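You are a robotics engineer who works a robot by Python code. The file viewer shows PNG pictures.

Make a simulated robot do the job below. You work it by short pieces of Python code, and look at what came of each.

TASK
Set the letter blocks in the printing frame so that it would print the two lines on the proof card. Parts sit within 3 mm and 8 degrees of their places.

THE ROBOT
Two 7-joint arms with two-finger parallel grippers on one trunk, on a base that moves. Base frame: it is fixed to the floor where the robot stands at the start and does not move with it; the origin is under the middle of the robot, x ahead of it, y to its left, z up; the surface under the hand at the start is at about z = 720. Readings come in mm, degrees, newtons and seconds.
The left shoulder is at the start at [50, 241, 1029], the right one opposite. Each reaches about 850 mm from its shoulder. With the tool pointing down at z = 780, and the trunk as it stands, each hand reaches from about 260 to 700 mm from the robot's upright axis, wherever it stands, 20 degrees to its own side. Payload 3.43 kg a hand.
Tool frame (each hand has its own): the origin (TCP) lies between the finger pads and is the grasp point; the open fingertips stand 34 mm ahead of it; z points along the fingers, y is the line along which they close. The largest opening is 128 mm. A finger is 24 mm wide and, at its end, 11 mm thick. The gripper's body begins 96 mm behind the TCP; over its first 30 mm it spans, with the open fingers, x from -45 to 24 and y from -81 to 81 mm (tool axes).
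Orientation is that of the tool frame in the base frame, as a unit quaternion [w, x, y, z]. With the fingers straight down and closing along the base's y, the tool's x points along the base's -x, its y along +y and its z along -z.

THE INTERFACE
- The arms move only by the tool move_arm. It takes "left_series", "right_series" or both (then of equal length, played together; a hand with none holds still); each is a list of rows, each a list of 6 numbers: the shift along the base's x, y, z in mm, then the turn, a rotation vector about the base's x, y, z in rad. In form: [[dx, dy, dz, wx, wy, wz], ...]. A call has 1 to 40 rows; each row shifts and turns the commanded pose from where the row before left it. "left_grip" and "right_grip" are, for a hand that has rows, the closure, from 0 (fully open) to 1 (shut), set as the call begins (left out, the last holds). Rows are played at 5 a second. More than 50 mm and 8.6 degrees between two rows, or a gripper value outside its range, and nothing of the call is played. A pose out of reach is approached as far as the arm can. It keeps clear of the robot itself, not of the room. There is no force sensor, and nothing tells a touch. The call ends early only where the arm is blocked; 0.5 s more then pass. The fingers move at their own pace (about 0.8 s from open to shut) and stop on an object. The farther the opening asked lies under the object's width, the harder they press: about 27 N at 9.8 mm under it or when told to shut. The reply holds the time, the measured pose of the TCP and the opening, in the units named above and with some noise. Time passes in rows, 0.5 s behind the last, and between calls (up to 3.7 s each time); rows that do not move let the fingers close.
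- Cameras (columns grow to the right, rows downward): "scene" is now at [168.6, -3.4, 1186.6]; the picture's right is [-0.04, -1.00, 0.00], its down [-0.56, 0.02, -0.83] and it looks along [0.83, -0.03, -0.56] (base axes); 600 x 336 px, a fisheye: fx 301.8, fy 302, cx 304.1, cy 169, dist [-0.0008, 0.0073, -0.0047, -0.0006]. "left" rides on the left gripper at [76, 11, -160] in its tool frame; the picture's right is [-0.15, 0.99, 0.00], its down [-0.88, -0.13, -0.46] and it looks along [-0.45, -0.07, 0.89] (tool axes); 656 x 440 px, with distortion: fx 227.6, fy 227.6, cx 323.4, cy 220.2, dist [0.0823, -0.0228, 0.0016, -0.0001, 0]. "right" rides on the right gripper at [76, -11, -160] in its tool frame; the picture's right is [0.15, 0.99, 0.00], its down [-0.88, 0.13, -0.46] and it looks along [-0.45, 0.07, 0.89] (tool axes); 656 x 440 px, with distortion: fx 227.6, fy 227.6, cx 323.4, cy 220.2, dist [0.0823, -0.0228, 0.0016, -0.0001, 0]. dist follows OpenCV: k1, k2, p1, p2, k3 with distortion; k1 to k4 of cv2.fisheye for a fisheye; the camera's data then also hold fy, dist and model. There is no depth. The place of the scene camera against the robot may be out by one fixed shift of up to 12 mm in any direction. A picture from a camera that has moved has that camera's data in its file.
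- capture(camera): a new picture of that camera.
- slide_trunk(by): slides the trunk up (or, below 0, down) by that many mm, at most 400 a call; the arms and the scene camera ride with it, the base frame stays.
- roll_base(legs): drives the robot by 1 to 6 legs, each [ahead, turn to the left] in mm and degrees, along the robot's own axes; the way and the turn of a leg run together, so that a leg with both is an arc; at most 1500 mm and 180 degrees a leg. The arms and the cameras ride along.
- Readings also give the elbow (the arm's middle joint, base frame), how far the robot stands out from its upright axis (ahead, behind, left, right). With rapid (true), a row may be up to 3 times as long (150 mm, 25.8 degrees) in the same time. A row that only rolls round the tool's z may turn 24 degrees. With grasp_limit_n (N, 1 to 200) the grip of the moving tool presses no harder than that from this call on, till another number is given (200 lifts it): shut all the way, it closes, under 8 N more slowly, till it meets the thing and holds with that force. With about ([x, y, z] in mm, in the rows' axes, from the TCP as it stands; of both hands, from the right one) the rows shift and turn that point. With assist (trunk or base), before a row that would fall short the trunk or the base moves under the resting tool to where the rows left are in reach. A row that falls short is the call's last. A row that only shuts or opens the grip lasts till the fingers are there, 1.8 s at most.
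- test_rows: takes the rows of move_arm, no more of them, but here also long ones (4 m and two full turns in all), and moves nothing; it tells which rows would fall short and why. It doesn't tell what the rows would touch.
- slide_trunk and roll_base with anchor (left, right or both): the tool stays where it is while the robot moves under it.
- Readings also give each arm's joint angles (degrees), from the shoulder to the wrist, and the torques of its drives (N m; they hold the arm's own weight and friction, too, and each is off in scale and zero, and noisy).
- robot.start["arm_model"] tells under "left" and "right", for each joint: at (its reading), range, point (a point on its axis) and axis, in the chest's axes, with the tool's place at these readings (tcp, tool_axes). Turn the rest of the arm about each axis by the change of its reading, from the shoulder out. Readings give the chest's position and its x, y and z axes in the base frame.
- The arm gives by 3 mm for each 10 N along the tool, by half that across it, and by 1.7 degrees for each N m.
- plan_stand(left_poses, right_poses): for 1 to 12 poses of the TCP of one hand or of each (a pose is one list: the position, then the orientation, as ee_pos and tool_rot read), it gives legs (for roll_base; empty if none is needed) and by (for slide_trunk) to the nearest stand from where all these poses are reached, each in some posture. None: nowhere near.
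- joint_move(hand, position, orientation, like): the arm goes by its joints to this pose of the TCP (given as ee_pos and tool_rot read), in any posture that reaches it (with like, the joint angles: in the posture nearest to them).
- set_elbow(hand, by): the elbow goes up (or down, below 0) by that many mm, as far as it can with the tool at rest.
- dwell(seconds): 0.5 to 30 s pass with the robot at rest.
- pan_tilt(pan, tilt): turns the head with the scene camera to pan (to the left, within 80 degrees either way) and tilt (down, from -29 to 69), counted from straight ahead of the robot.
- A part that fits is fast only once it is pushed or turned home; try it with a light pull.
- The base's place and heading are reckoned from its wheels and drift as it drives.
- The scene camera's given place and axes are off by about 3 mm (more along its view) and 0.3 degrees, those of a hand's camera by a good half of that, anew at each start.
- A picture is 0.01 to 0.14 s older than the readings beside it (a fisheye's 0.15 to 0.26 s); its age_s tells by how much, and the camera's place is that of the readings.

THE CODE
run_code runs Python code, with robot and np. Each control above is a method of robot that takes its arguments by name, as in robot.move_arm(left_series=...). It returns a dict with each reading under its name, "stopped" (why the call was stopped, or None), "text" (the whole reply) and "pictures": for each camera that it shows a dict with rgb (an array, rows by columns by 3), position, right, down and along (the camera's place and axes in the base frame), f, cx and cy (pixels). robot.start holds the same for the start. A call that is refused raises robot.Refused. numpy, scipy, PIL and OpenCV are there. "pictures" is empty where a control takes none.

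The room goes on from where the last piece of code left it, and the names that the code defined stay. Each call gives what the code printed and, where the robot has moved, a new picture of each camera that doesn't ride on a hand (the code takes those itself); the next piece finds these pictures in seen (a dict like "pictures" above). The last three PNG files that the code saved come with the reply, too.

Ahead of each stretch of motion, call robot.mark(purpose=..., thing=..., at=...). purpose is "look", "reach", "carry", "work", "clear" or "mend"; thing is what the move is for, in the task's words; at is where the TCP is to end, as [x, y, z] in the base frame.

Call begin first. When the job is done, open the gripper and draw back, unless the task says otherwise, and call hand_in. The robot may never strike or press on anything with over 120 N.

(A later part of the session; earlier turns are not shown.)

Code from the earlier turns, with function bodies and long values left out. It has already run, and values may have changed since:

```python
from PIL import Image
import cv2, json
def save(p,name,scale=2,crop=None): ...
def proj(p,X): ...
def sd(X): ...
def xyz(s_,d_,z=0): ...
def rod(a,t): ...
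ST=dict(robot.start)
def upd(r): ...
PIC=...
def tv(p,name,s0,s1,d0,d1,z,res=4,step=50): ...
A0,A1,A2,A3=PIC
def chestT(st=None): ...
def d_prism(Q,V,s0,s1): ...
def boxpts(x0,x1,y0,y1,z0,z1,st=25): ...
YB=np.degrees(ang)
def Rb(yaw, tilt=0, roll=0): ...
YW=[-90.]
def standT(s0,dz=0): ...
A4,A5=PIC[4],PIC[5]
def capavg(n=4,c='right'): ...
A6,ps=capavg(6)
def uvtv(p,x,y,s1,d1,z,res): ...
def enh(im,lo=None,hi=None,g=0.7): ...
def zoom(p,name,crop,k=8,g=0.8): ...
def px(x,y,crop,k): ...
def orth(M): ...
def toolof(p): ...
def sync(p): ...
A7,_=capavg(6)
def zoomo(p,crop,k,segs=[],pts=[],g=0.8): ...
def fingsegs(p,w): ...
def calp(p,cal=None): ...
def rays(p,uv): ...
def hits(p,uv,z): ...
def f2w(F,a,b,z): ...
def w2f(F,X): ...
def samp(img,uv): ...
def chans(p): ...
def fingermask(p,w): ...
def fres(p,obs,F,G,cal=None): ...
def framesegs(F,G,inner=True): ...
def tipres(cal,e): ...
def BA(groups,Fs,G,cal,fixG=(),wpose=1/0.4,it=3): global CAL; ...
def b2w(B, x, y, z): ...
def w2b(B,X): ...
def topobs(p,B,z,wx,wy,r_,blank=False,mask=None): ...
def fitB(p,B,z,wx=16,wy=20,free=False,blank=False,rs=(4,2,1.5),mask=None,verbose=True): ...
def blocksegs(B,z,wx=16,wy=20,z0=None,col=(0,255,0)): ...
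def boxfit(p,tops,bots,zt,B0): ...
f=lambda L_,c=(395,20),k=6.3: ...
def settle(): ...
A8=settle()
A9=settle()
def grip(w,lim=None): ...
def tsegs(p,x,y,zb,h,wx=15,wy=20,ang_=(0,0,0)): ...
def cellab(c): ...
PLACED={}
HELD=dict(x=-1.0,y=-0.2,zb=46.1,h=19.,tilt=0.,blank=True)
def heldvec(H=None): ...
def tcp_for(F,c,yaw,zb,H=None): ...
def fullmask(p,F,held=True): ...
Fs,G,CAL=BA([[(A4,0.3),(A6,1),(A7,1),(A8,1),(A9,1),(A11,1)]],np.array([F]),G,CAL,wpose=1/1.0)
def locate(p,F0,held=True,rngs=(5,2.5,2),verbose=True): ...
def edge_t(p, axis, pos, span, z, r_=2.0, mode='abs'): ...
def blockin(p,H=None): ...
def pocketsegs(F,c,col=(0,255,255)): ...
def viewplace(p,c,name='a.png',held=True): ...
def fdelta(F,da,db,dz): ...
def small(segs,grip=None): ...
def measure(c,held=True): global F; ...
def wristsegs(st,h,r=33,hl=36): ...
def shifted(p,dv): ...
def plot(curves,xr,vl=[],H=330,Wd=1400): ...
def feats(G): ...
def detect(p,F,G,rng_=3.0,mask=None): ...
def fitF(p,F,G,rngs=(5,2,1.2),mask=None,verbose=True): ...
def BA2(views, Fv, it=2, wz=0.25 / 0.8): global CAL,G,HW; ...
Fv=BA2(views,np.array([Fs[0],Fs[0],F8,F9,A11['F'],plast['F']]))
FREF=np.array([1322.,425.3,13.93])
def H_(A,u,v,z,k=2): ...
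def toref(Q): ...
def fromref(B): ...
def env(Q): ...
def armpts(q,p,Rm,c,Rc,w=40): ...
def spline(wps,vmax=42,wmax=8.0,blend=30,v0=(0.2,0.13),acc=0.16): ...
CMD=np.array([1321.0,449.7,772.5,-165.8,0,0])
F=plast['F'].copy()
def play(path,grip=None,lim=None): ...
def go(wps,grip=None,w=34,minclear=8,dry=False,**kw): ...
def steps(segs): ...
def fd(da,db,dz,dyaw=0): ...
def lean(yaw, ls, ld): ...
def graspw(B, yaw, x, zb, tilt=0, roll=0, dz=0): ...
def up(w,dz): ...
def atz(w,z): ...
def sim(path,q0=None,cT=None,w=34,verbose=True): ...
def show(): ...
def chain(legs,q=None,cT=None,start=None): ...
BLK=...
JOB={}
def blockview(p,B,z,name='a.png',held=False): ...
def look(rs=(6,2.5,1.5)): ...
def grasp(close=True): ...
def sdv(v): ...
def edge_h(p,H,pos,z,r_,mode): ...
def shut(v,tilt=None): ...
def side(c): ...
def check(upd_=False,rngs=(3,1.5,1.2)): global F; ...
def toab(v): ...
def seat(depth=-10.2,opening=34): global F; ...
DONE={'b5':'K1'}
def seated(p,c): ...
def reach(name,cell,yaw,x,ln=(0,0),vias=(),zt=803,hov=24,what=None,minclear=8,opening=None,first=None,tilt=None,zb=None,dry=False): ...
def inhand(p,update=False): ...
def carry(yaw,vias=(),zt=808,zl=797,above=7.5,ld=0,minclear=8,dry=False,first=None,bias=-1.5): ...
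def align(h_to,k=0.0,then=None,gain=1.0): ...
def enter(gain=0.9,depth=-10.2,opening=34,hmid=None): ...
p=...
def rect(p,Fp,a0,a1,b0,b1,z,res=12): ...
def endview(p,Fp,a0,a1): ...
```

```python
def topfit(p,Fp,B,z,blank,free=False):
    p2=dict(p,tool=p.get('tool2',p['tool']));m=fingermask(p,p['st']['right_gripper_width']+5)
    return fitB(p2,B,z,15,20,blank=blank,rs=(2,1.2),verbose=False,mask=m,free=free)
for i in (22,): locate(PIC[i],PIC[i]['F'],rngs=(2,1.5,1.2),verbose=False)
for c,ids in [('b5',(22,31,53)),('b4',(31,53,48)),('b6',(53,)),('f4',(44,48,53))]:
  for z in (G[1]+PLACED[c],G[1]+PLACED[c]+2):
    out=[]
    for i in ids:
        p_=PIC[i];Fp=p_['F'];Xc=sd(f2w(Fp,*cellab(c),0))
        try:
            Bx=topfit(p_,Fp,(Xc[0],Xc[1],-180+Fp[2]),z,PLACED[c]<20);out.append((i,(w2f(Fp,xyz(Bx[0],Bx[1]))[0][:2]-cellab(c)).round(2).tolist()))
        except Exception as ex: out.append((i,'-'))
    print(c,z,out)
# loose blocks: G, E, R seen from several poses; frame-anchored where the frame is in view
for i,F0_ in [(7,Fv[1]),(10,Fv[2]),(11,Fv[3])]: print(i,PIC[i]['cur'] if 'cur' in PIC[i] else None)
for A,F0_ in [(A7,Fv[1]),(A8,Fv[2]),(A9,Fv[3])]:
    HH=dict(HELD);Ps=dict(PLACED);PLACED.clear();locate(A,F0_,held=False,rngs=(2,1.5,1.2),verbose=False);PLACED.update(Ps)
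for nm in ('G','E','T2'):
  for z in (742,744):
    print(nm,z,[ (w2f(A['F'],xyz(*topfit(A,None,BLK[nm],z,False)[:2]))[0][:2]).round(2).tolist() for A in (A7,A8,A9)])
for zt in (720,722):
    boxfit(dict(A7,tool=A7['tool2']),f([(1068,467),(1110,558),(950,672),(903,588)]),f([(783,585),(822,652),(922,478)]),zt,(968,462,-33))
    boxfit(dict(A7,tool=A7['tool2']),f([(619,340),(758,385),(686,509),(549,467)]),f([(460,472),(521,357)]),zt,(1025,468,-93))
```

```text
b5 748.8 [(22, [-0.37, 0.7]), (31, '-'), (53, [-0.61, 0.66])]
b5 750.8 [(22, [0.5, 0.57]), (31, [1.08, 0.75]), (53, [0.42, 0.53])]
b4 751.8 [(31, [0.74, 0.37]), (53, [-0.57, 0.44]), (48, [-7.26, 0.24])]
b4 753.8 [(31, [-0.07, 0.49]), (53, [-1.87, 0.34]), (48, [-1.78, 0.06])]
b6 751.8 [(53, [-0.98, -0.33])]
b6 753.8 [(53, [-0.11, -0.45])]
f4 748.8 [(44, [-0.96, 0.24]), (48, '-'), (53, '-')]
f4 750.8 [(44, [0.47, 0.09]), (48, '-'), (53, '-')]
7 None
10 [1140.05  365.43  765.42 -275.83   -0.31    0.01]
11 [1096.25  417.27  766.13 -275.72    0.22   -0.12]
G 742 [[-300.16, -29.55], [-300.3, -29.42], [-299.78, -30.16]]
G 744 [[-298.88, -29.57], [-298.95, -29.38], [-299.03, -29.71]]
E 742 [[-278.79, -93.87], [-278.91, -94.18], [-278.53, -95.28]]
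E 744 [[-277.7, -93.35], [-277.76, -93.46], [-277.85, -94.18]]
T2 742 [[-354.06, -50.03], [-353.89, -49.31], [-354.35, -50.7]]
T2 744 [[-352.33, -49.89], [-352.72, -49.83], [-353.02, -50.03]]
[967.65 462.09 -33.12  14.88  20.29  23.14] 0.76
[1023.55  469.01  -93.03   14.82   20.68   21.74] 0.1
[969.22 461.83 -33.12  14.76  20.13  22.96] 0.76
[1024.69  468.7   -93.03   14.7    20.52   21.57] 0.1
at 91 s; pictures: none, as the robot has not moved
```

```python
ZT=721.2;HB=19.3;HL=22.2
for c in PLACED: PLACED[c]=HB if PLACED[c]<20 else HL
a2=calp(A2);a4=calp(A4)
for A in (A0,A2,A4):
    if 'f32' not in A: A['f32']=A['rgb'].astype(np.float32)
F2,_=fitF(A2,FREF-[3,3,0],G,(6,3,2));F4,_=fitF(A4,FREF-[1.5,1,0],G,(4,2,1.5))
tv(a2,'a.png',1030,1630,-10,200,743.4,2.4)
tv(shifted(A3,np.array([0,0,-6.])),'b.png',1000,1650,-10,300,743.4,2.2)
tv(a2,'c.png',1440,1640,290,570,743.4,4)
```

```text
frame [1320.01  423.56   14.09] n 52 med res 0.22
frame [1321.17  423.57   13.88] n 119 med res 0.33
at 91 s; pictures: a.png, b.png, c.png
```

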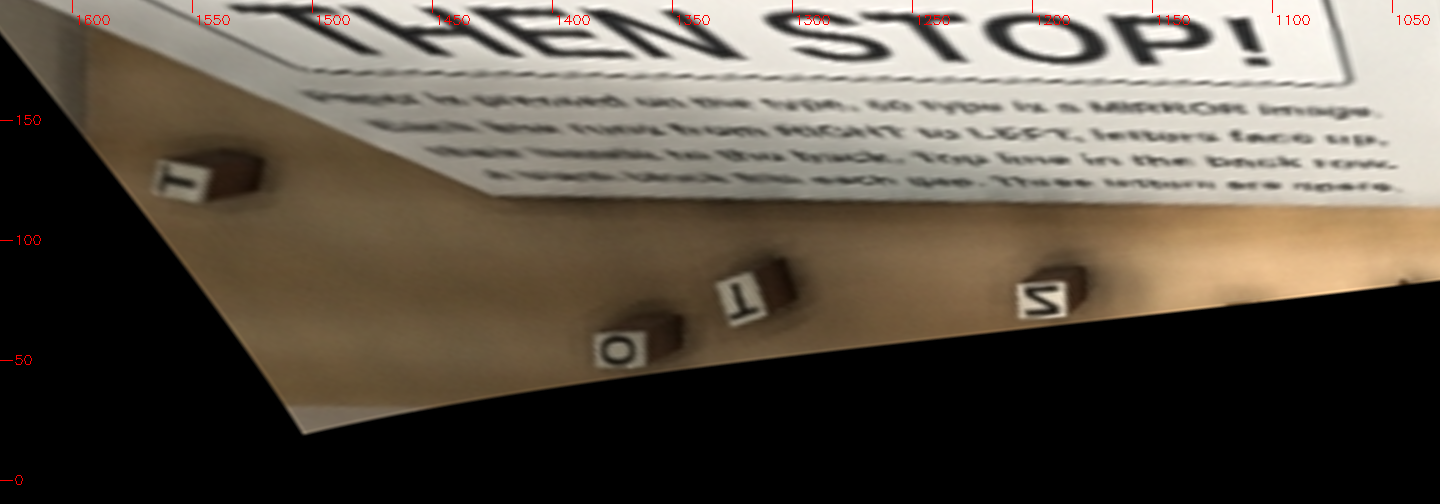

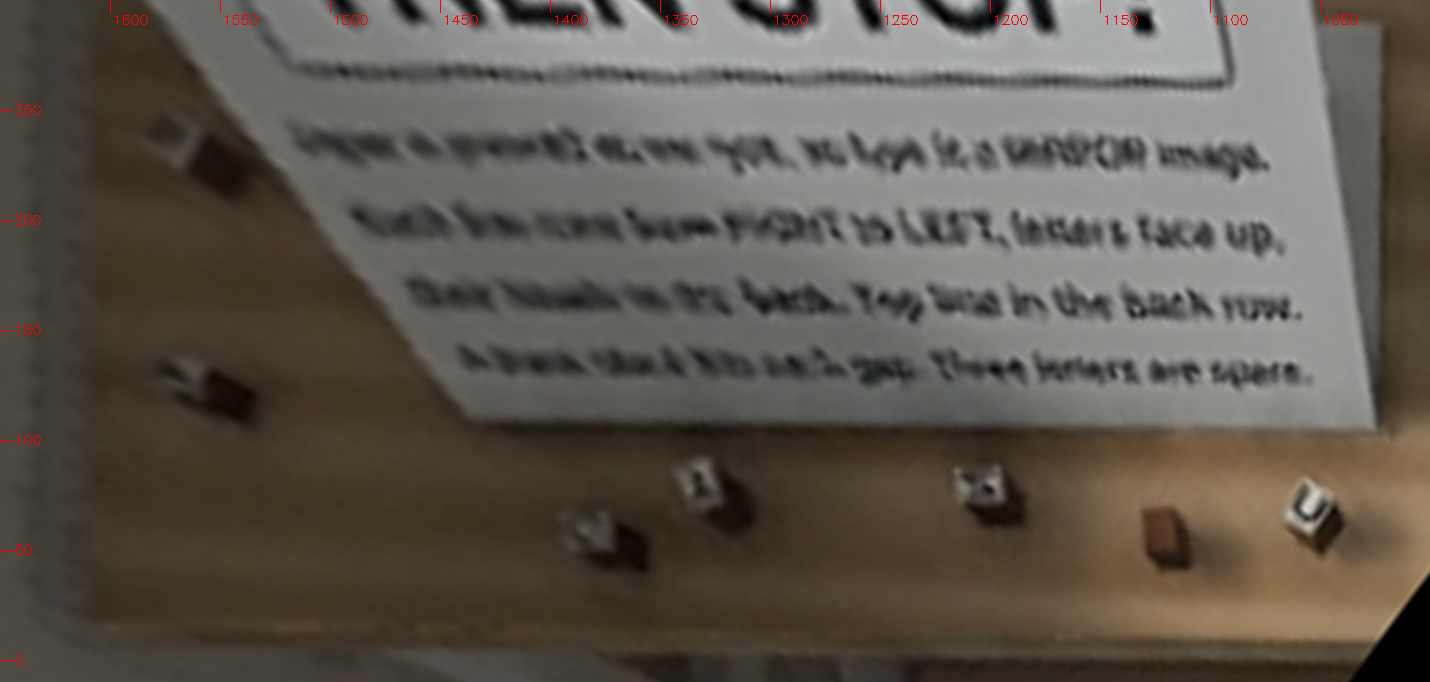

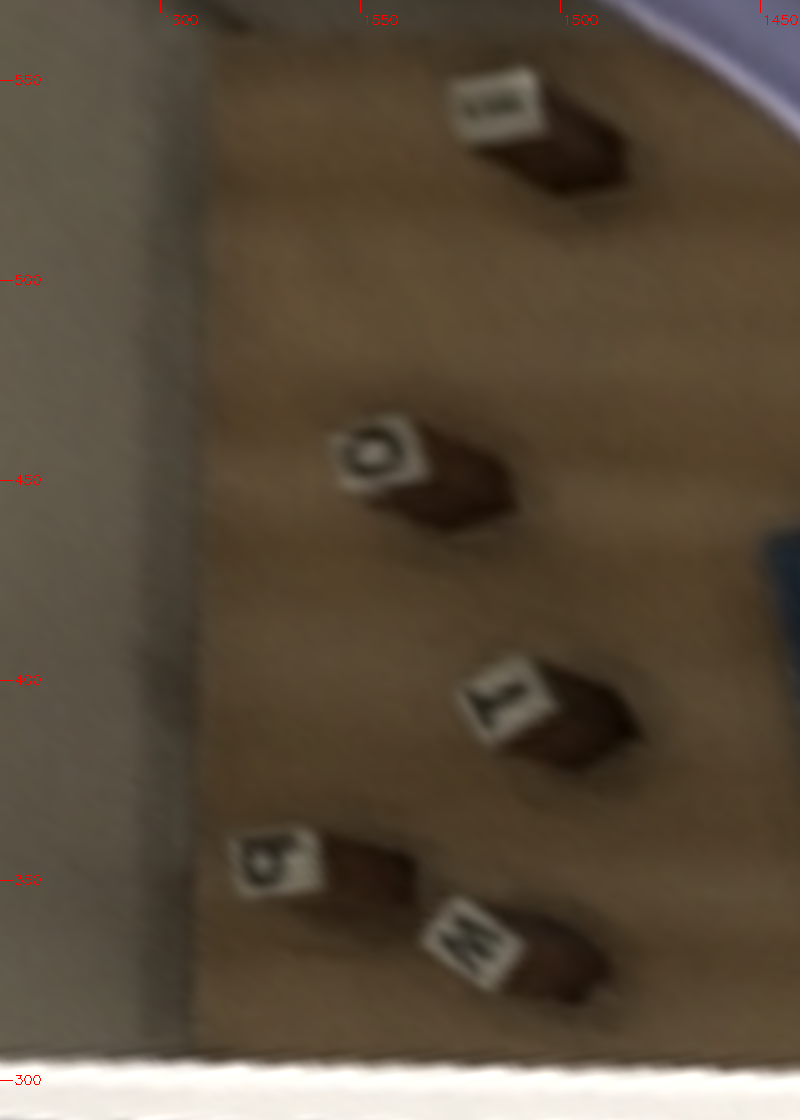

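```python
for nm,B0 in dict(Of=(1372,55,90),Tf=(1321,76,18),Nf=(1196,75,90),T4=(1555,125,-100),W=(1522,334,-130),P=(1571,355,-83),T3=(1513,395,-57),O4=(1546,456,-70),X=(1516,543,98)).items():
    Bx=fitB(A2,B0,743.4,15,20,rs=(3,2),verbose=False);BLK[nm]=tuple((Bx[:3]+[2,1.7,0]).round(1));print(nm,BLK[nm])
Bx=fitB(A4,(1557,232,-35),743.4,15,20,rs=(3,2),verbose=False);BLK['N2']=tuple((Bx[:3]+[.8,1.7,0]).round(1));print(BLK['N2'])
BLK['K3']=(1118,57,10);BLK['U']=(1053,68,140)
def over(w0,w1,zc=1062):
    # vias from behind the card to its front
    w0=np.array(w0,float);w1=np.array(w1,float);f=lambda t:w0+(w1-w0)*t
    a=f(0.22);a[1]=392;a[2]=900;b=f(0.45);b[1]=370;b[2]=zc+10;c=f(0.68);c[1]=175;c[2]=zc+10;d_=f(0.95);d_[1]=w1[1]+8;d_[2]=880
    return [a,b,c,d_]
for nm,cell,yaws in [('Nf','f3',(-90,-270)),('K3','b8',(-170,-350)),('Of','b7',(-90,-270)),('Tf','f0',(-162,-342))]:
  for yaw in yaws:
    for s0 in (1072,950):
      print(nm,yaw,s0)
      g=graspw(BLK[nm],yaw,0,46.6);hv=up(g,24);w0=atz(CMD,805)
      q,w=chain([[w0]+over(w0,hv)+[hv,g]],cT=standT(s0))
```

```text
Of (np.float64(1373.8), np.float64(56.0), np.float64(92.1))
Tf (np.float64(1323.2), np.float64(77.2), np.float64(18.8))
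Nf (np.float64(1198.0), np.float64(76.8), np.float64(93.1))
T4 (np.float64(1557.0), np.float64(126.2), np.float64(-100.8))
W (np.float64(1524.0), np.float64(336.0), np.float64(-126.0))
P (np.float64(1573.2), np.float64(356.3), np.float64(-84.1))
T3 (np.float64(1516.0), np.float64(396.7), np.float64(-59.7))
O4 (np.float64(1547.7), np.float64(457.4), np.float64(-71.8))
X (np.float64(1518.0), np.float64(545.0), np.float64(98.3))
(np.float64(1557.2), np.float64(233.2), np.float64(-33.0))
Nf -90 1072
 sim rows 23 ok False clear (21.2, 'card', 'hand', 23) end (21.2, 'card', 'hand') limit (0.0, 4, 14) q [ -46.  109.  -27.  144. -157.   42.   -0.] elb [1196.  271. 1234.]
Nf -90 950
 sim rows 23 ok True clear (21.2, 'card', 'hand', 23) end (21.2, 'card', 'hand') limit (4.7, 4, 18) q [  39.   84.  -80.  131. -123.   64.  -36.] elb [1028.  280. 1146.]
Nf -270 1072
 sim rows 24 ok False clear (21.2, 'card', 'hand', 24) end (21.2, 'card', 'hand') limit (0.0, 2, 13) q [-66. 133. -20. 144.  -3. -37.  42.] elb [1314.  206. 1250.]
Nf -270 950
 sim rows 24 ok True clear (21.2, 'card', 'hand', 24) end (21.2, 'card', 'hand') limit (4.7, 6, 10) q [  38.   84.  -79.  131. -123.   64.  144.] elb [1027.  280. 1145.]
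K3 -170 1072
 sim rows 24 ok False clear (21.4, 'card', 'hand', 24) end (21.4, 'card', 'hand') limit (0.0, 2, 11) q [  16.   99. -105.  144.    2.  -41. -104.] elb [1103.  283. 1209.]
K3 -170 950
 sim rows 24 ok False clear (21.4, 'card', 'hand', 24) end (21.4, 'card', 'hand') limit (0.0, 4, 16) q [ -33.   90.  -23.  143. -140.   60.   57.] elb [1007.  283. 1168.]
K3 -350 1072
 sim rows 29 ok False clear (21.4, 'card', 'hand', 29) end (21.4, 'card', 'hand') limit (0.0, 2, 14) q [-66. 109. -32. 144. 164.  43. -74.] elb [1204.  272. 1203.]
K3 -350 950
 sim rows 29 ok False clear (21.4, 'card', 'hand', 29) end (21.4, 'card', 'hand') limit (0.0, 4, 21) q [-63. 126.  -7. 143.  24. -39.  97.] elb [1163.  228. 1247.]
Of -90 1072
 sim rows 23 ok True clear (23.1, 'card', 'upper', 23) end (23.1, 'card', 'upper') limit (10.3, 4, 17) q [  20.   71.  -50.  124. -122.   78.  -42.] elb [1168.  262. 1077.]
Of -90 950
 sim rows 23 ok True clear (30.5, 'sill', 'hand', 3) end (32.6, 'card', 'upper') limit (0.0, 6, 9) q [  54.   59.  -76.  100. -111.   76.  -50.] elb [1141.  230. 1083.]
Of -270 1072
 sim rows 23 ok True clear (-8.8, 'card', 'upper', 23) end (-8.8, 'card', 'upper') limit (10.3, 4, 17) q [   7.   65.  -34.  124. -125.   84.  134.] elb [1149.  251. 1045.]
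Of -270 950
 sim rows 23 ok True clear (30.9, 'card', 'upper', 23) end (30.9, 'card', 'upper') limit (0.0, 6, 9) q [  54.   59.  -75.   99. -111.   77.  130.] elb [1141.  229. 1081.]
Tf -162 1072
 sim rows 23 ok True clear (6.1, 'card', 'hand', 23) end (6.1, 'card', 'hand') limit (3.5, 4, 17) q [  13.   82.  -52.  131. -123.   67.   33.] elb [1140.  280. 1130.]
Tf -162 950
 sim rows 23 ok True clear (6.1, 'card', 'hand', 23) end (6.1, 'card', 'hand') limit (0.0, 6, 10) q [  50.   68.  -76.  109. -112.   73.   24.] elb [1100.  254. 1099.]
Tf -342 1072
 sim rows 28 ok False clear (6.1, 'card', 'hand', 28) end (6.1, 'card', 'hand') limit (0.0, 7, 21) q [-58. 147. -16. 125. -46.  -4. 172.] elb [1346.  150. 1301.]
Tf -342 950
 sim rows 28 ok False clear (-22.1, 'card', 'upper', 22) end (6.1, 'card', 'hand') limit (0.0, 6, 13) q [   5.   27.   -1.  109. -151.  112.  172.] elb [1040.  115.  909.]
at 91 s; pictures: none, as the robot has not moved
```

```python
_armpts=armpts
def armpts(q,p,Rm,c,Rc,w=40):
    X,rad,nm=_armpts(q,p,Rm,c,Rc,w)
    if w==20:
        Y=p+boxpts(-12,12,-10,10,34,48)@Rm.T;X=np.vstack([X,Y]);rad=np.r_[rad,np.zeros(len(Y))];nm=nm+['block']*len(Y)
    return X,rad,nm
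def over(w0,w1,zc=1072,fr=(0.15,0.42,0.68,0.97),db=392):
    w0=np.r_[w0,np.zeros(6-len(w0))];w1=np.r_[w1,np.zeros(6-len(w1))];f=lambda t:w0+(w1-w0)*t;o=F[1]-FREF[1]
    a=f(fr[0]);a[1]=db+o;a[2]=880;b=f(fr[1]);b[1]=db-22+o;b[2]=zc+12;c=f(fr[2]);c[1]=185+o;c[2]=zc+12;d_=f(fr[3]);d_[1]=w1[1]+6;d_[2]=860
    return [a,b,c,d_]
def chain(legs,q=None,cT=None,start=None,ws=None):
    w=CMD.copy() if start is None else np.array(start,float)
    for i,wps in enumerate(legs):
        path=spline([w]+list(wps));q,*_=sim(path,q,cT,w=ws[i] if ws else 34);w=path[-1]
    return q,w
H1=dict(x=-3.5,y=0,zb=46.6,h=22,tilt=0,blank=False)
for dz in (0,44):
  for yaw in (-88,):
    g=graspw(BLK['Of'],yaw,-3.5,46.6);hv=up(g,24);w0=atz(CMD,815);tg=tcp_for(F,'b7',-166,G[0]+8,H1)
    chain([over(w0,hv)+[hv,g],[atz(g,800)]+over(atz(tg,810),hv)[::-1]+[atz(tg,812),tg]],cT=standT(1072,dz),start=w0,ws=(34,20))
print(ST['trunk travel left (down, up)'])
```

```text
sim rows 23 ok True clear (20.3, 'card', 'upper', 23) end (20.3, 'card', 'upper') limit (10.5, 4, 17) q [  20.   70.  -50.  124. -122.   78.  -43.] elb [1169.  261. 1074.]
 sim rows 23 ok True clear (20.3, 'card', 'upper', 0) end (45.3, 'sill', 'wrist') limit (10.9, 4, 5) q [ 32.  88. -62.  61. -76.  63. -45.] elb [1139.  284. 1162.]
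 sim rows 23 ok True clear (27.5, 'sill', 'hand', 1) end (44.8, 'card', 'hand') limit (12.2, 4, 16) q [  21.   67.  -57.  118. -127.   73.  -43.] elb [1174.  254. 1103.]
 sim rows 23 ok True clear (32.6, 'sill', 'hand', 21) end (45.0, 'sill', 'wrist') limit (12.7, 4, 5) q [ 30.  82. -64.  55. -75.  59. -48.] elb [1154.  279. 1179.]
[-355.0, 46.0]
at 91 s; pictures: none, as the robot has not moved
```

```python
robot.mark(purpose="clear",thing="letter block T",at=xyz(*up(CMD,44)[:3]).tolist())
c0=settle()['cur'];r=upd(robot.slide_trunk(by=44));show();print(ST['trunk travel left (down, up)'])
CMD[2]+=44
g=graspw(fromref(BLK['Of']),-88,-3.5,46.6)
p=reach('Of','b7',-88,-3.5,first=[],vias=over(CMD,up(g,24)),zt=0,zb=46.6,hov=30);save(p,'b.png')
```

```text
t 92.2 at [1341.3  445.3  822.4 -165.8   -0.5    0.1] w 33.3 q [36.7, 88.3, -72.3, 60.4, -72.2, 59.0, -47.8] elb [1138.  284. 1209.] chest [1073. -268. 1227.] clear 22.7 ('sill', 'hand')
[-399.0, 2.0]
 sim rows 22 ok True clear (24.1, 'sill', 'hand', 1) end (58.4, 'card', 'hand') limit (12.0, 4, 16) q [  28.   71.  -62.  123. -123.   74.  -41.] elb [1179.  263. 1128.]
 t 97.6 at [1372.8   53.2  800.1  -87.7   -0.1   -0.1] w 33.3 q [25.1, 70.6, -58.6, 122.6, -123.2, 74.6, -42.2] elb [1175.  262. 1125.] chest [1071. -267. 1230.] clear 58.7 ('card', 'hand')
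block [1372.31   57.15   89.94   15.07   19.85] n 20 res 0.19
 block vs hand [-2.15 -0.87] yaw -2.4 cmd-read [-0.29 -2.32 -1.25 -0.15]
at 98 s; pictures: scene, a.png, b.png
```

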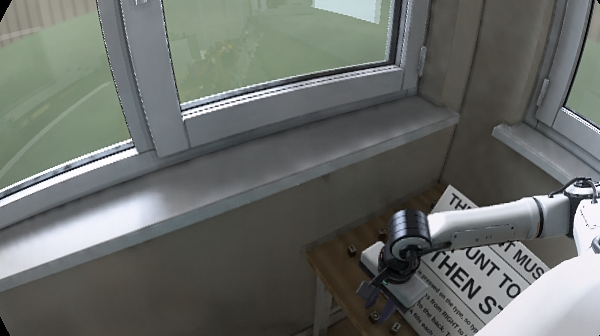

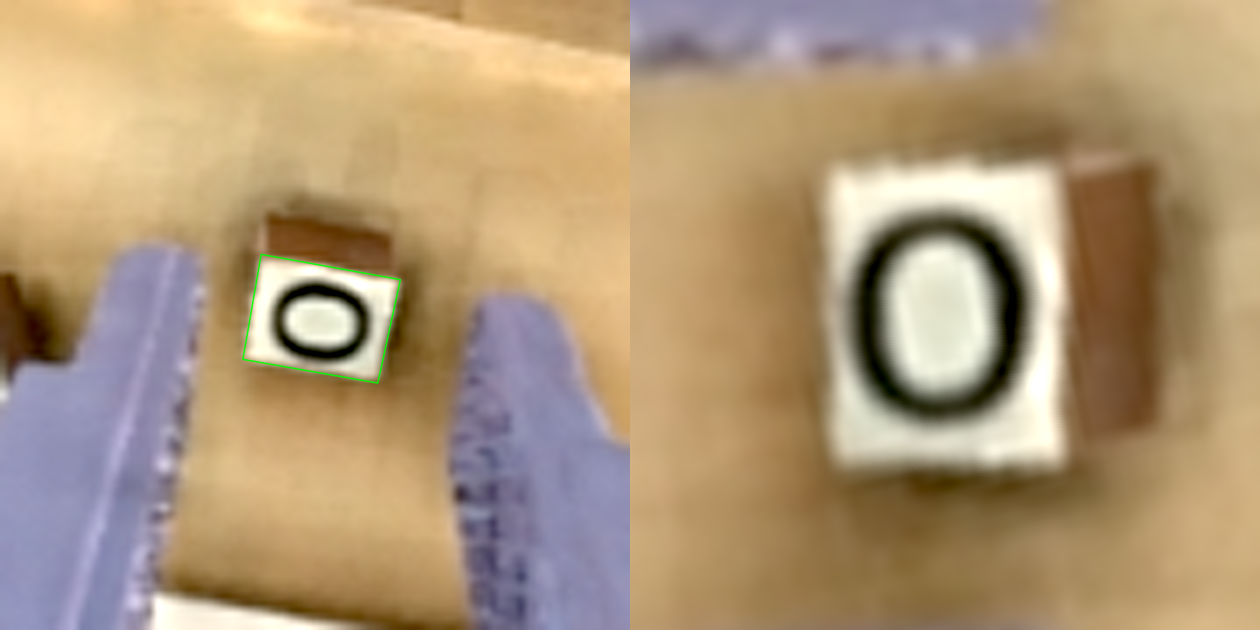

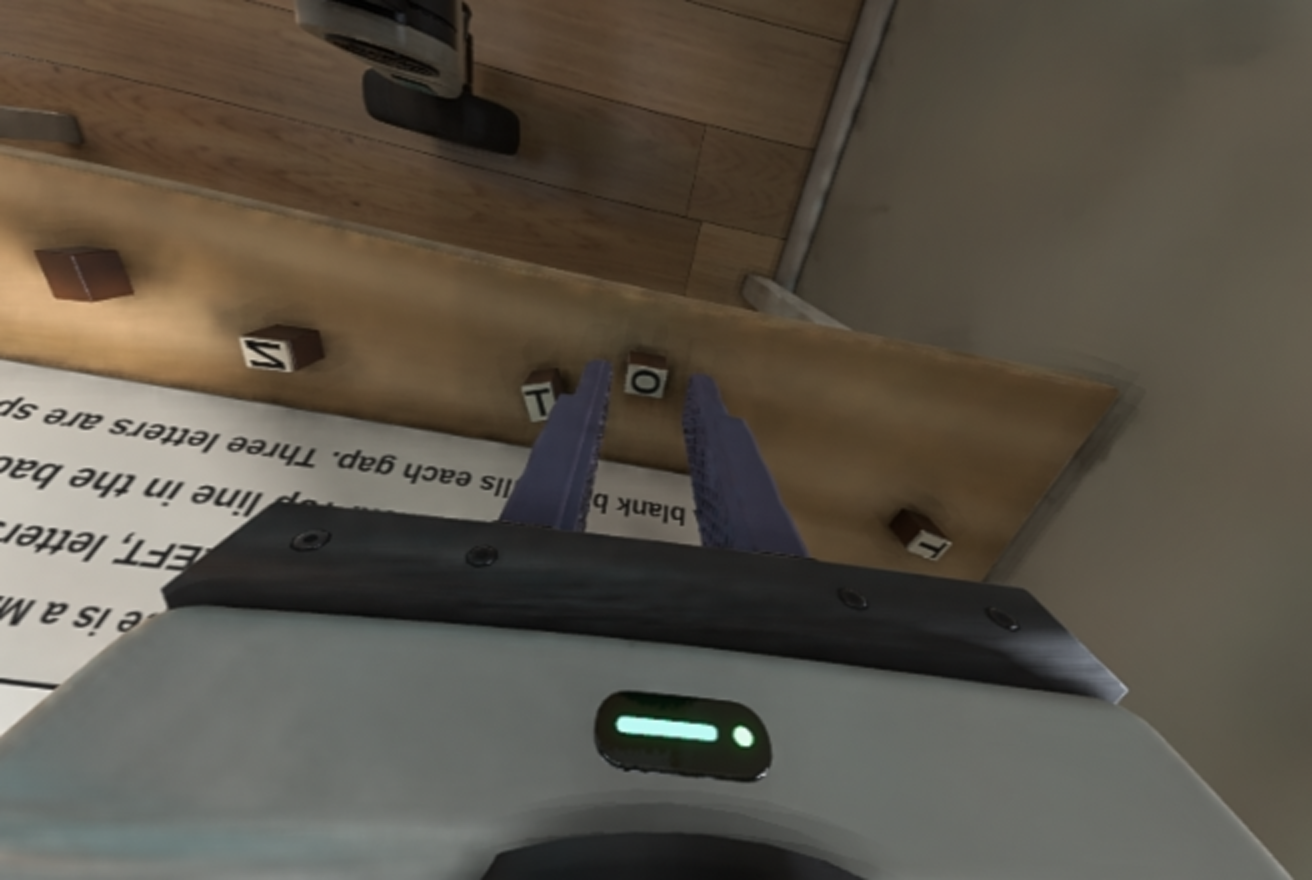

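```python
Bx=fitB(p,(1118,57,10),ZT+HB,15,20,blank=True,rs=(6,3,2));BLK['K3']=tuple(Bx[:3])
def carry_over(yaw,**kw):
    c=JOB['cell'];tg=tcp_for(F,c,F[2]+180*round((yaw-F[2])/180),G[0]+8)
    return carry(yaw,zl=800,zt=812,vias=over(tg,CMD)[::-1],**kw)
if grasp():
    p=carry_over(-166)
    p=align(2.4,gain=0.9)
```

```text
block [1117.97   58.55    5.16   15.17   20.43] n 20 res 0.22
 sim rows 4 ok True clear (45.8, 'card', 'hand', 4) end (45.8, 'card', 'hand') limit (21.9, 4, 0) q [  23.   68.  -60.  118. -127.   71.  -41.] elb [1177.  255. 1110.]
 t 98.8 at [1373.2   51.7  768.3  -89.8    0.2    0.3] w 33.3 q [25.7, 68.3, -62.9, 118.4, -125.4, 71.2, -40.3] elb [1182.  252. 1112.] chest [1071. -266. 1227.] clear 46.7 ('card', 'hand')
block [1372.88   56.58   91.04   15.11   19.74] n 20 res 0.21
 foot in tool [-3.41 -0.35 46.71]
grip t 100.2 w 19.4 None
 in hand: far top -0.40 (8) near top 0.30 (37) foot -1.20 (2) -> -0.05
 held {'x': np.float64(-3.4638287988322225), 'y': 0.0, 'zb': 46.706885958900095, 'h': 22.2, 'tilt': -0.24498698693139662, 'blank': False}
 sim rows 24 ok True clear (33.5, 'sill', 'hand', 21) end (46.3, 'sill', 'wrist') limit (12.5, 4, 6) q [ 35.  83. -70.  56. -74.  58. -48.] elb [1154.  281. 1184.]
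 t 105.3 at [1360.3  439.7  794.1 -165.8    0.3    0.1] w 19.4 q [31.3, 82.9, -65.3, 55.8, -74.5, 58.7, -47.8] elb [1153.  282. 1182.] chest [1072. -267. 1226.] clear 45.3 ('sill', 'wrist')
frame [1322.68  425.89   13.95] dz,tilts [-0.96  0.02 -0.04] (3dof [1322.57  425.71   13.86] ) n [24 33] res 0.08
 in hand: far top -0.50 (0) near top 0.70 (10) foot 0.60 (14) -> 0.37
 ERR a,b,h,yaw [-0.18 -1.19  6.84  0.23] cmd-read [-0.05 -1.07 -0.31 -0.19] tq [4.75, 10.56, 5.17, -1.79, -0.06, 0.02, 0.0]
 in hand: far top -0.30 (17) near top 0.60 (9) foot 0.20 (13) -> 0.09
 ERR a,b,h,yaw [1.3  0.19 3.01 0.22] cmd-read [-0.41 -0.77 -0.61 -0.2 ] tq [4.05, 10.33, 4.85, -2.26, -0.1, -0.06, -0.01]
at 106 s; pictures: scene, a.png
```

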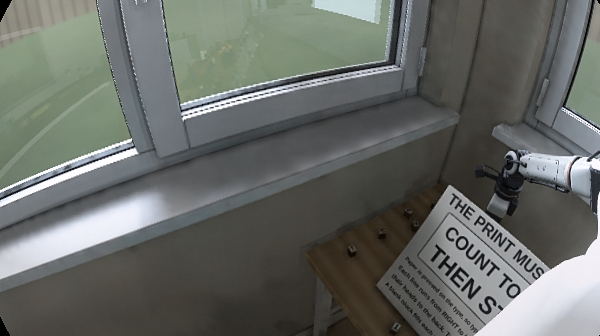

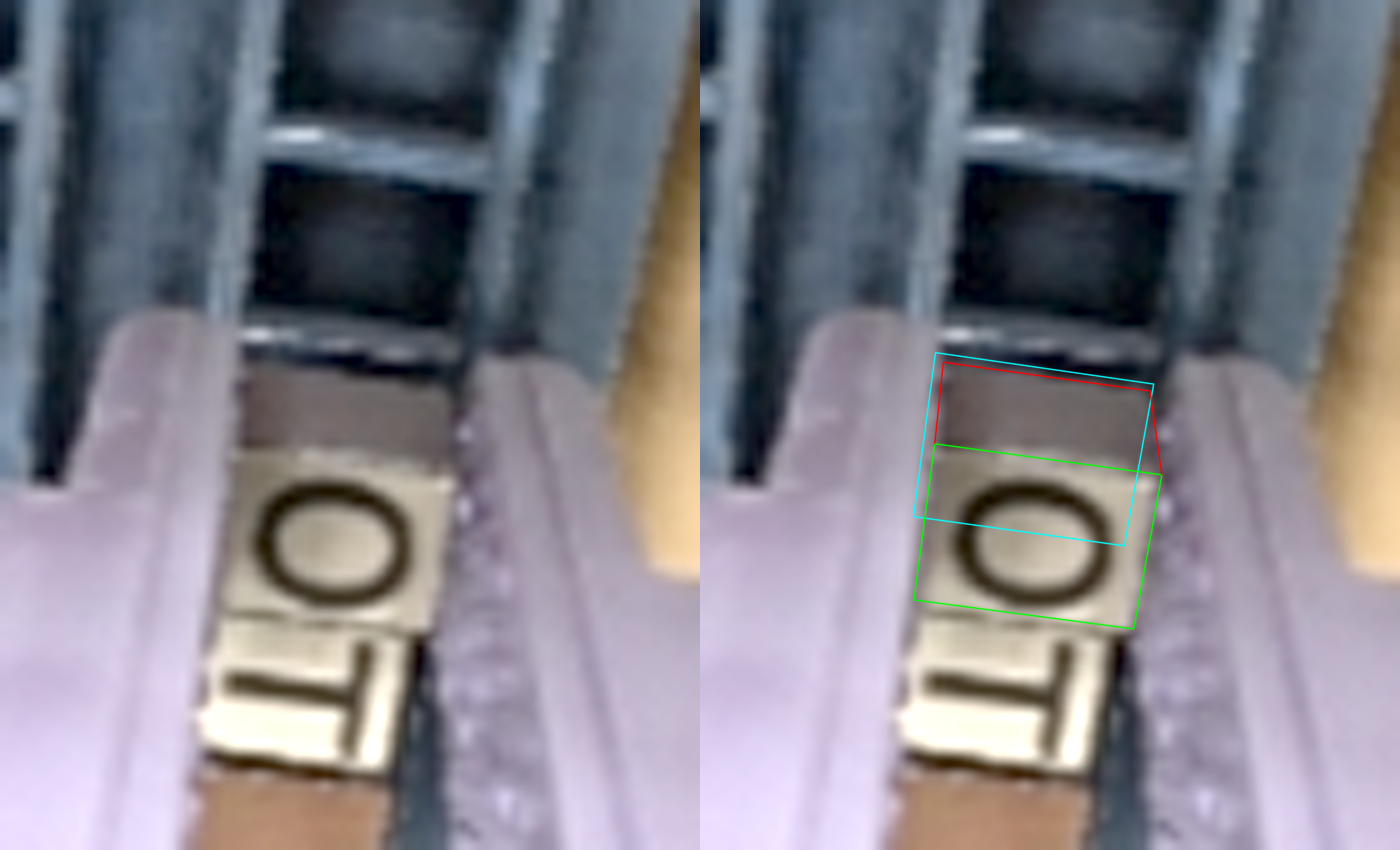

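```python
def enter(gain=0.9,depth=-10.0,opening=34,hmid=None):
    h=JOB['p']['err'][2]
    p=align(min(h-0.3,0.9) if hmid is None else hmid,gain=gain,then=-4.0)
    if p['err'][2]<-2.4 and abs(inhand(p))<1.0: return seat(depth,opening)
    print('NOT IN');return None
p=enter(gain=0.95)
```

```text
in hand: far top -0.50 (30) near top -0.80 (9) foot 0.10 (10) -> -0.65
 ERR a,b,h,yaw [-1.15  0.25 -4.1   0.14] cmd-read [-0.21 -1.48 -0.26 -0.14] tq [3.91, 10.02, 4.52, -2.76, -0.04, 0.04, -0.08]
 in hand: far top -0.50 (30) near top -0.80 (9) foot 0.10 (10) -> -0.65
 in hand: far top -0.60 (31) near top -0.80 (7) foot -1.10 (7) -> -0.70
 ERR a,b,h,yaw [-1.05 -0.01 -9.01  0.22] cmd-read [ 1.98 -1.47 -1.1  -0.19] tq [4.25, 9.11, 4.14, -2.78, -0.16, 0.06, -0.07]
grip t 108.7 w 33.5 None
 seated b7 [-2.08  0.28] turn 0.9
at 109 s; pictures: scene, a.png
```

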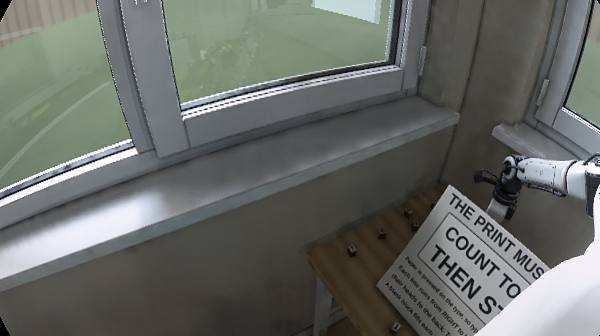

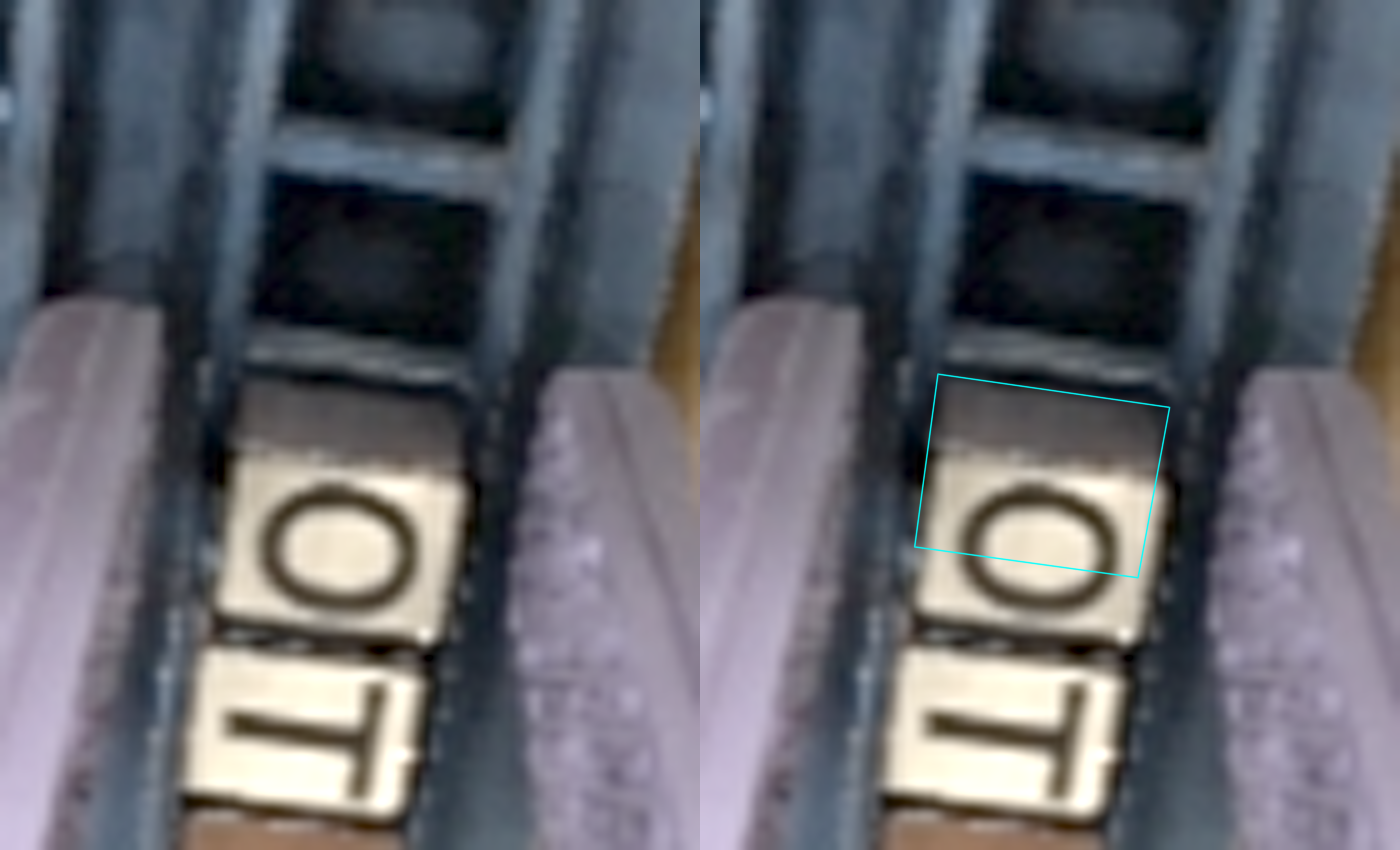

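```python
HL=24.;HB=21.;ZT=721.;ZF=731.
for c in PLACED: PLACED[c]=HB if DONE[c].startswith('K') else HL
def fullmask(p,F,held=True):
    m=fingermask(p,p['st']['right_gripper_width']);q=calp(p);t,Rt=p['tool']
    if held and HELD:
        H=HELD;X=heldvec()+boxpts(-9,9,-11.5,11.5,-H['h']-1,1,500)@rod(np.array([0,1.,0]),np.radians(H['tilt'])).T
        cv2.fillConvexPoly(m,cv2.convexHull(proj(q,t+X@Rt.T).astype(np.int32)),1)
    for c,h in PLACED.items():
        a,b=cellab(c);X=boxpts(a-8,a+8,b-10,b+10,G[0]+1.5,ZF+h+.5,500);uv=proj(q,f2w(F,X[:,0],X[:,1],X[:,2]))
        if uv.min()>-2000: cv2.fillConvexPoly(m,cv2.convexHull(uv.astype(np.int32)),1)
    return m
def seated(p,c,verbose=True):
    p2=dict(p,tool=p['tool2']);Fp=p['F'];Xc=sd(f2w(Fp,*cellab(c),0));h=PLACED[c]
    Bx=fitB(p2,(Xc[0],Xc[1],-180+Fp[2]),ZF+h,15,20,blank=h<22,rs=(2,1.2),verbose=False)
    o=w2f(Fp,xyz(Bx[0],Bx[1]))[0][:2]-cellab(c)
    if verbose: print(' seated',c,o,'turn',round(Bx[2]+180-Fp[2],1))
    return o
def inhand(p,update=False):
    H=HELD;bl=H['blank']
    xf,s1=edge_h(p,H,-7.5,-H['h'],1.5,'abs' if bl else 'b+');xn,s2=edge_h(p,H,7.5,-H['h'],2,'abs' if bl else 'b-');xb,s3=edge_h(p,H,7.5,0,1.8,'r-')
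    c_=[]
    if s1>=10: c_.append(xf+0.2)
    if s2>=12: c_.append(xn-0.2)
    dx=np.mean(c_) if c_ and np.ptp(c_)<0.9 else 0.
    if s3>=10 and abs(xb-0.15-dx)<1.2 and update: dx=0.5*dx+0.5*(xb-0.15)
    print(' in hand: far top %.2f (%.0f) near top %.2f (%.0f) foot %.2f (%.0f) -> %.2f'%(xf,s1,xn,s2,xb,s3,dx))
    if update: H['x']+=dx
    return dx
def graspw(B,yaw,x,zb,tilt=0,roll=0,dz=0):
    Rm=Rb(yaw,tilt,roll);X=xyz(B[0],B[1],ZT+17)-Rm@np.array([x,0,zb-17]);return np.r_[sd(X)+[0,0,dz],yaw,tilt,roll]
seated(p,'b7');seated(p,'b6')
def drive(ds,turn=0):
    c0=settle()['cur'];r=upd(robot.roll_base(legs=[[float(ds),float(turn)]]))
    if r['stopped']: print(r['text']);raise RuntimeError('base stopped')
    r=upd(robot.dwell(seconds=0.5));p=settle();CMD[:4]+=(p['cur']-c0)[:4];YW[0]=CMD[3];show();print(' heading',round(ST['robot x, y, heading'][2]-YB,2),'out',ST['stands out']);return p
def Hx(x,blank=False): return dict(x=x,y=0,zb=46.6,h=22,tilt=0,blank=blank)
s0=975;w0=CMD.copy();w0[0]+=s0-1072;w0=atz(w0,812)
gN=graspw(BLK['Nf'],-87,3.5,46.6);tN=tcp_for(F,'f3',-166,G[0]+8,Hx(3.5))
gE=graspw(BLK['E'],-171.5,-3.5,46.6);tE=tcp_for(F,'f2',-346,G[0]+8,Hx(-3.5))
gH=graspw(BLK['H'],-270,-3.5,46.6);tH=tcp_for(F,'f1',-346,G[0]+8,Hx(-3.5))
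gT=graspw(BLK['Tf'],-161,-3.5,46.6,*lean(-161,0,-4));tT=tcp_for(F,'f0',-346,G[0]+8,Hx(-3.5))
chain([over(w0,up(gN,24))+[gN],[atz(gN,800)]+over(tN,gN)[::-1]+[atz(tN,812),tN],[atz(tN,805),atz(gE,803),gE],[atz(gE,800),(1140,400,803,-265),atz(tE,812),tE],[atz(tE,805),atz(gH,803),gH],[atz(gH,800),(1050,395,803,-305),atz(tH,812),tH],
  over(tH,gT)+[gT],[atz(gT,800)]+over(tT,gT)[::-1]+[atz(tT,812),tT]],cT=standT(s0),start=w0,ws=(34,20)*4)
```

```text
seated b7 [-0.84  0.09] turn 0.9
 seated b6 [ 0.23 -0.61] turn 0.4
 sim rows 23 ok True clear (16.2, 'card', 'hand', 23) end (16.2, 'card', 'hand') limit (3.1, 4, 16) q [  24.   82.  -75.  128. -132.   58.  -37.] elb [1049.  278. 1174.]
 sim rows 23 ok True clear (12.3, 'card', 'block', 0) end (63.9, 'sill', 'hand') limit (3.4, 4, 5) q [ 33.  81. -64.  59. -80.  60. -41.] elb [1063.  277. 1178.]
 sim rows 11 ok True clear (57.8, 'sill', 'hand', 2) end (75.9, 'card', 'hand') limit (37.4, 3, 11) q [  32.  104. -110.   83.  -34.   23.  -72.] elb [ 984.  278. 1274.]
 sim rows 27 ok False clear (19.8, 'sill', 'hand', 18) end (59.3, 'sill', 'hand') limit (0.0, 1, 26) q [-66. 108.   0.  63. -37.  40. 125.] elb [1116.  269. 1251.]
 sim rows 15 ok False clear (17.9, 'clutch', 'hand', 15) end (17.9, 'clutch', 'hand') limit (0.0, 1, 0) q [  59.  121. -146.   94.  -31.   13.    5.] elb [ 883.  244. 1291.]
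 sim rows 15 ok True clear (13.3, 'clutch', 'block', 0) end (54.4, 'sill', 'hand') limit (1.4, 3, 0) q [-15.  79. -10.  63. -88.  63. 137.] elb [1023.  277. 1166.]
 sim rows 29 ok False clear (7.5, 'card', 'hand', 29) end (7.5, 'card', 'hand') limit (0.0, 1, 26) q [ -66.  147.    4.  113. -103.   18.   55.] elb [1267.  144. 1317.]
 sim rows 29 ok False clear (13.0, 'card', 'hand', 0) end (49.5, 'sill', 'hand') limit (0.0, 1, 0) q [-60. 106.  -9.  64. -32.  39. 118.] elb [1102.  272. 1254.]
at 109 s; pictures: none, as the robot has not moved
```

```python
pO=JOB['pg'];pOh=PIC[pO['id']-1]
print([H_(pOh,u,v,722) for u,v in [(2,361),(300,410),(520,447),(650,467)]])
for nm in ('Nf','Tf','T4'):
    print(nm,BLK[nm]);Bx=fitB(pOh,BLK[nm],ZT+HL,15,20,rs=(3,2),mask=fingermask(pOh,36))
Bx=fitB(pOh,BLK['K3'],ZT+HB,15,20,blank=True,rs=(3,2));BLK['K3']=tuple(Bx[:3])
BLK['Nf']=tuple(fitB(pOh,BLK['Nf'],ZT+HL,15,20,rs=(3,2))[:3]);BLK['E']=(1030.5,402,8.5)
for s0 in (935,):
  w0=CMD.copy();w0[0]+=s0-1072;w0=atz(w0,812)
  chain([over(w0,up(gN,24))+[gN],[atz(gN,800)]+over(tN,gN)[::-1]+[atz(tN,812),tN],[atz(tN,805),atz(gE,803),gE],[atz(gE,800),(1200,400,812,-200),(1265,398,812,-290),atz(tE,812),tE],[atz(tE,805),atz(gH,803),gH],[atz(gH,800),(1050,395,803,-285),atz(tH,812),tH],
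  over(tH,gT)+[gT],[atz(gT,800)]+over(tT,gT)[::-1]+[atz(tT,812),tT]],cT=standT(s0),start=w0,ws=(34,20)*4)
```

```text
[array([1053.7,  115.4,  722. ]), array([1191.,  117.,  722.]), array([1308.7,  118.8,  722. ]), array([1386.7,  118.3,  722. ])]
Nf (np.float64(1198.0), np.float64(76.8), np.float64(93.1))
block [1196.98   77.24   93.23   14.99   19.99] n 20 res 0.07
Tf (np.float64(1323.2), np.float64(77.2), np.float64(18.8))
Traceback (most recent call last):
  File "code76", line 5, in <module>
    print(nm,BLK[nm]);Bx=fitB(pOh,BLK[nm],ZT+HL,15,20,rs=(3,2),mask=fingermask(pOh,36))
                         ~~~~^^^^^^^^^^^^^^^^^^^^^^^^^^^^^^^^^^^^^^^^^^^^^^^^^^^^^^^^^^
  File "code27", line 29, in fitB
    obs=topobs(p,x,z,x[3],x[4],r_,blank,mask);X=hits(q,obs[:,2:],z)
                                                       ~~~^^^^^^
IndexError: too many indices for array: array is 1-dimensional, but 2 were indexed
at 109 s; pictures: none, as the robot has not moved
```

```python
_env=env
def env(Q):
    e=_env(Q);Q=toref(Q);Qr=Q.copy();Qr[:,1]-=(Q[:,0]-1230)*0.017
    e['card']=np.minimum(d_prism(Qr,[(113,720),(259,992),(268,988),(124,720)],1016,1443),d_prism(Qr,[(120,720),(226,915),(298,728),(298,720)],1016,1443));return e
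BLK['K3']=tuple(fitB(pOh,BLK['K3'],ZT+HB,15,20,blank=True,rs=(3,2))[:3]);BLK['Nf']=(1197.,77.2,93.2);BLK['E']=(1030.5,402,8.5)
for s0 in (935,):
  w0=CMD.copy();w0[0]+=s0-1072;w0=atz(w0,812)
  chain([over(w0,up(gN,24))+[gN],[atz(gN,800)]+over(tN,gN)[::-1]+[atz(tN,812),tN],[atz(tN,805),atz(gE,803),gE],[atz(gE,800),(1200,400,812,-200),(1265,398,812,-290),atz(tE,812),tE],[atz(tE,805),atz(gH,803),gH],[atz(gH,800),(1050,395,803,-285),atz(tH,812),tH],
  over(tH,gT)+[gT],[atz(gT,800)]+over(tT,gT)[::-1]+[atz(tT,812),tT]],cT=standT(s0),start=w0,ws=(34,20)*4)
```

```text
block [1119.6    58.01    5.25   15.12   20.32] n 20 res 0.21
 sim rows 23 ok True clear (22.3, 'card', 'hand', 23) end (22.3, 'card', 'hand') limit (8.8, 4, 16) q [  24.   77.  -68.  122. -127.   62.  -42.] elb [1021.  271. 1153.]
 sim rows 23 ok True clear (19.3, 'card', 'block', 0) end (63.9, 'sill', 'hand') limit (10.0, 4, 5) q [ 35.  72. -54.  49. -90.  67. -43.] elb [1052.  264. 1146.]
 sim rows 11 ok True clear (57.8, 'sill', 'hand', 2) end (75.9, 'card', 'hand') limit (40.4, 2, 8) q [ 18. 102. -93.  82. -38.  24. -64.] elb [ 965.  280. 1271.]
 sim rows 27 ok True clear (27.1, 'sill', 'hand', 18) end (59.3, 'sill', 'hand') limit (34.3, 7, 26) q [ 24.  74. -42.  52. -92.  68. 137.] elb [1034.  267. 1145.]
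 sim rows 15 ok True clear (17.9, 'clutch', 'hand', 15) end (17.9, 'clutch', 'hand') limit (8.3, 3, 15) q [  54.  117. -139.   97.  -44.   12.   22.] elb [ 864.  253. 1293.]
 sim rows 17 ok True clear (13.3, 'clutch', 'block', 0) end (54.4, 'sill', 'hand') limit (8.3, 3, 0) q [ 26.  78. -53.  55. -84.  63. 137.] elb [1025.  274. 1165.]
 sim rows 29 ok True clear (13.4, 'card', 'hand', 29) end (13.4, 'card', 'hand') limit (1.0, 6, 16) q [  30.   56.  -55.  101. -126.   81.   19.] elb [1084.  221. 1073.]
 sim rows 29 ok True clear (19.0, 'card', 'hand', 0) end (49.5, 'sill', 'hand') limit (2.2, 6, 11) q [ 26.  82. -58.  57. -78.  60. 135.] elb [1016.  277. 1179.]
at 109 s; pictures: none, as the robot has not moved
```

```python
def reach_drive(name,cell,yaw,x,ds,ln=(0,0),vias=None,hov=36,tilt=None,zb=None,first=(),opening=None,dry=False):
    blank=name.startswith('K');h=HB if blank else HL;zb=zb or 46.6
    B=fromref(BLK[name]);yaw=B[2]+180*round((yaw-B[2])/180);tl,rl=tilt or lean(yaw,*ln);g=graspw(B,yaw,x,zb,tl,rl)
    JOB.clear();JOB.update(name=name,cell=cell,blank=blank,h=h,zb=zb,x=x,ln=ln,B=B,yaw=yaw,tilt=tilt,what=('blank block' if blank else 'letter block '+name[0]))
    hv=up(g,hov);hv[:2]-=sdv(chestT()[1][:,0])[:2]*ds
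    wps=list(first)+(over(CMD,hv) if vias is None else list(vias))+[hv]
    if dry: return go(wps,dry=True)
    robot.mark(purpose="reach",thing=JOB['what'],at=xyz(*g[:3]).tolist())
    go(wps,grip=opening);p=drive(ds);return p
p=reach_drive('Nf','f3',-87,3.5,-137);save(p,'b.png')
p=look((9,4,2,1.5))
```

```text
sim rows 23 ok True clear (39.7, 'card', 'hand', 23) end (39.7, 'card', 'hand') limit (8.8, 4, 17) q [  26.   81.  -66.  127. -123.   65.  -43.] elb [1151.  278. 1175.]
 t 113.6 at [1335.8   83.1  802.7  -86.4   -0.     0.3] w 33.5 q [22.9, 81.0, -61.8, 127.1, -122.0, 66.3, -43.6] elb [1152.  277. 1169.] chest [1071. -266. 1228.] clear 38.1 ('card', 'hand')
 t 115.7 at [1201.    81.1  803.   -86.4    0.     0.1] w 33.5 q [22.8, 81.1, -61.8, 127.4, -122.4, 66.0, -43.2] elb [1015.  276. 1172.] chest [ 936. -269. 1228.] clear 38.0 ('card', 'hand')
 heading -0.53 out [334.0, 280.0, 608.0, 610.0]
block [1198.01   76.64   94.97   15.09   19.49] n 20 res 0.21
 block vs hand [ 4.58 -2.68] yaw 1.4 cmd-read [-1.3  -1.8   0.58 -0.21]
at 116 s; pictures: scene, b.png, a.png
```

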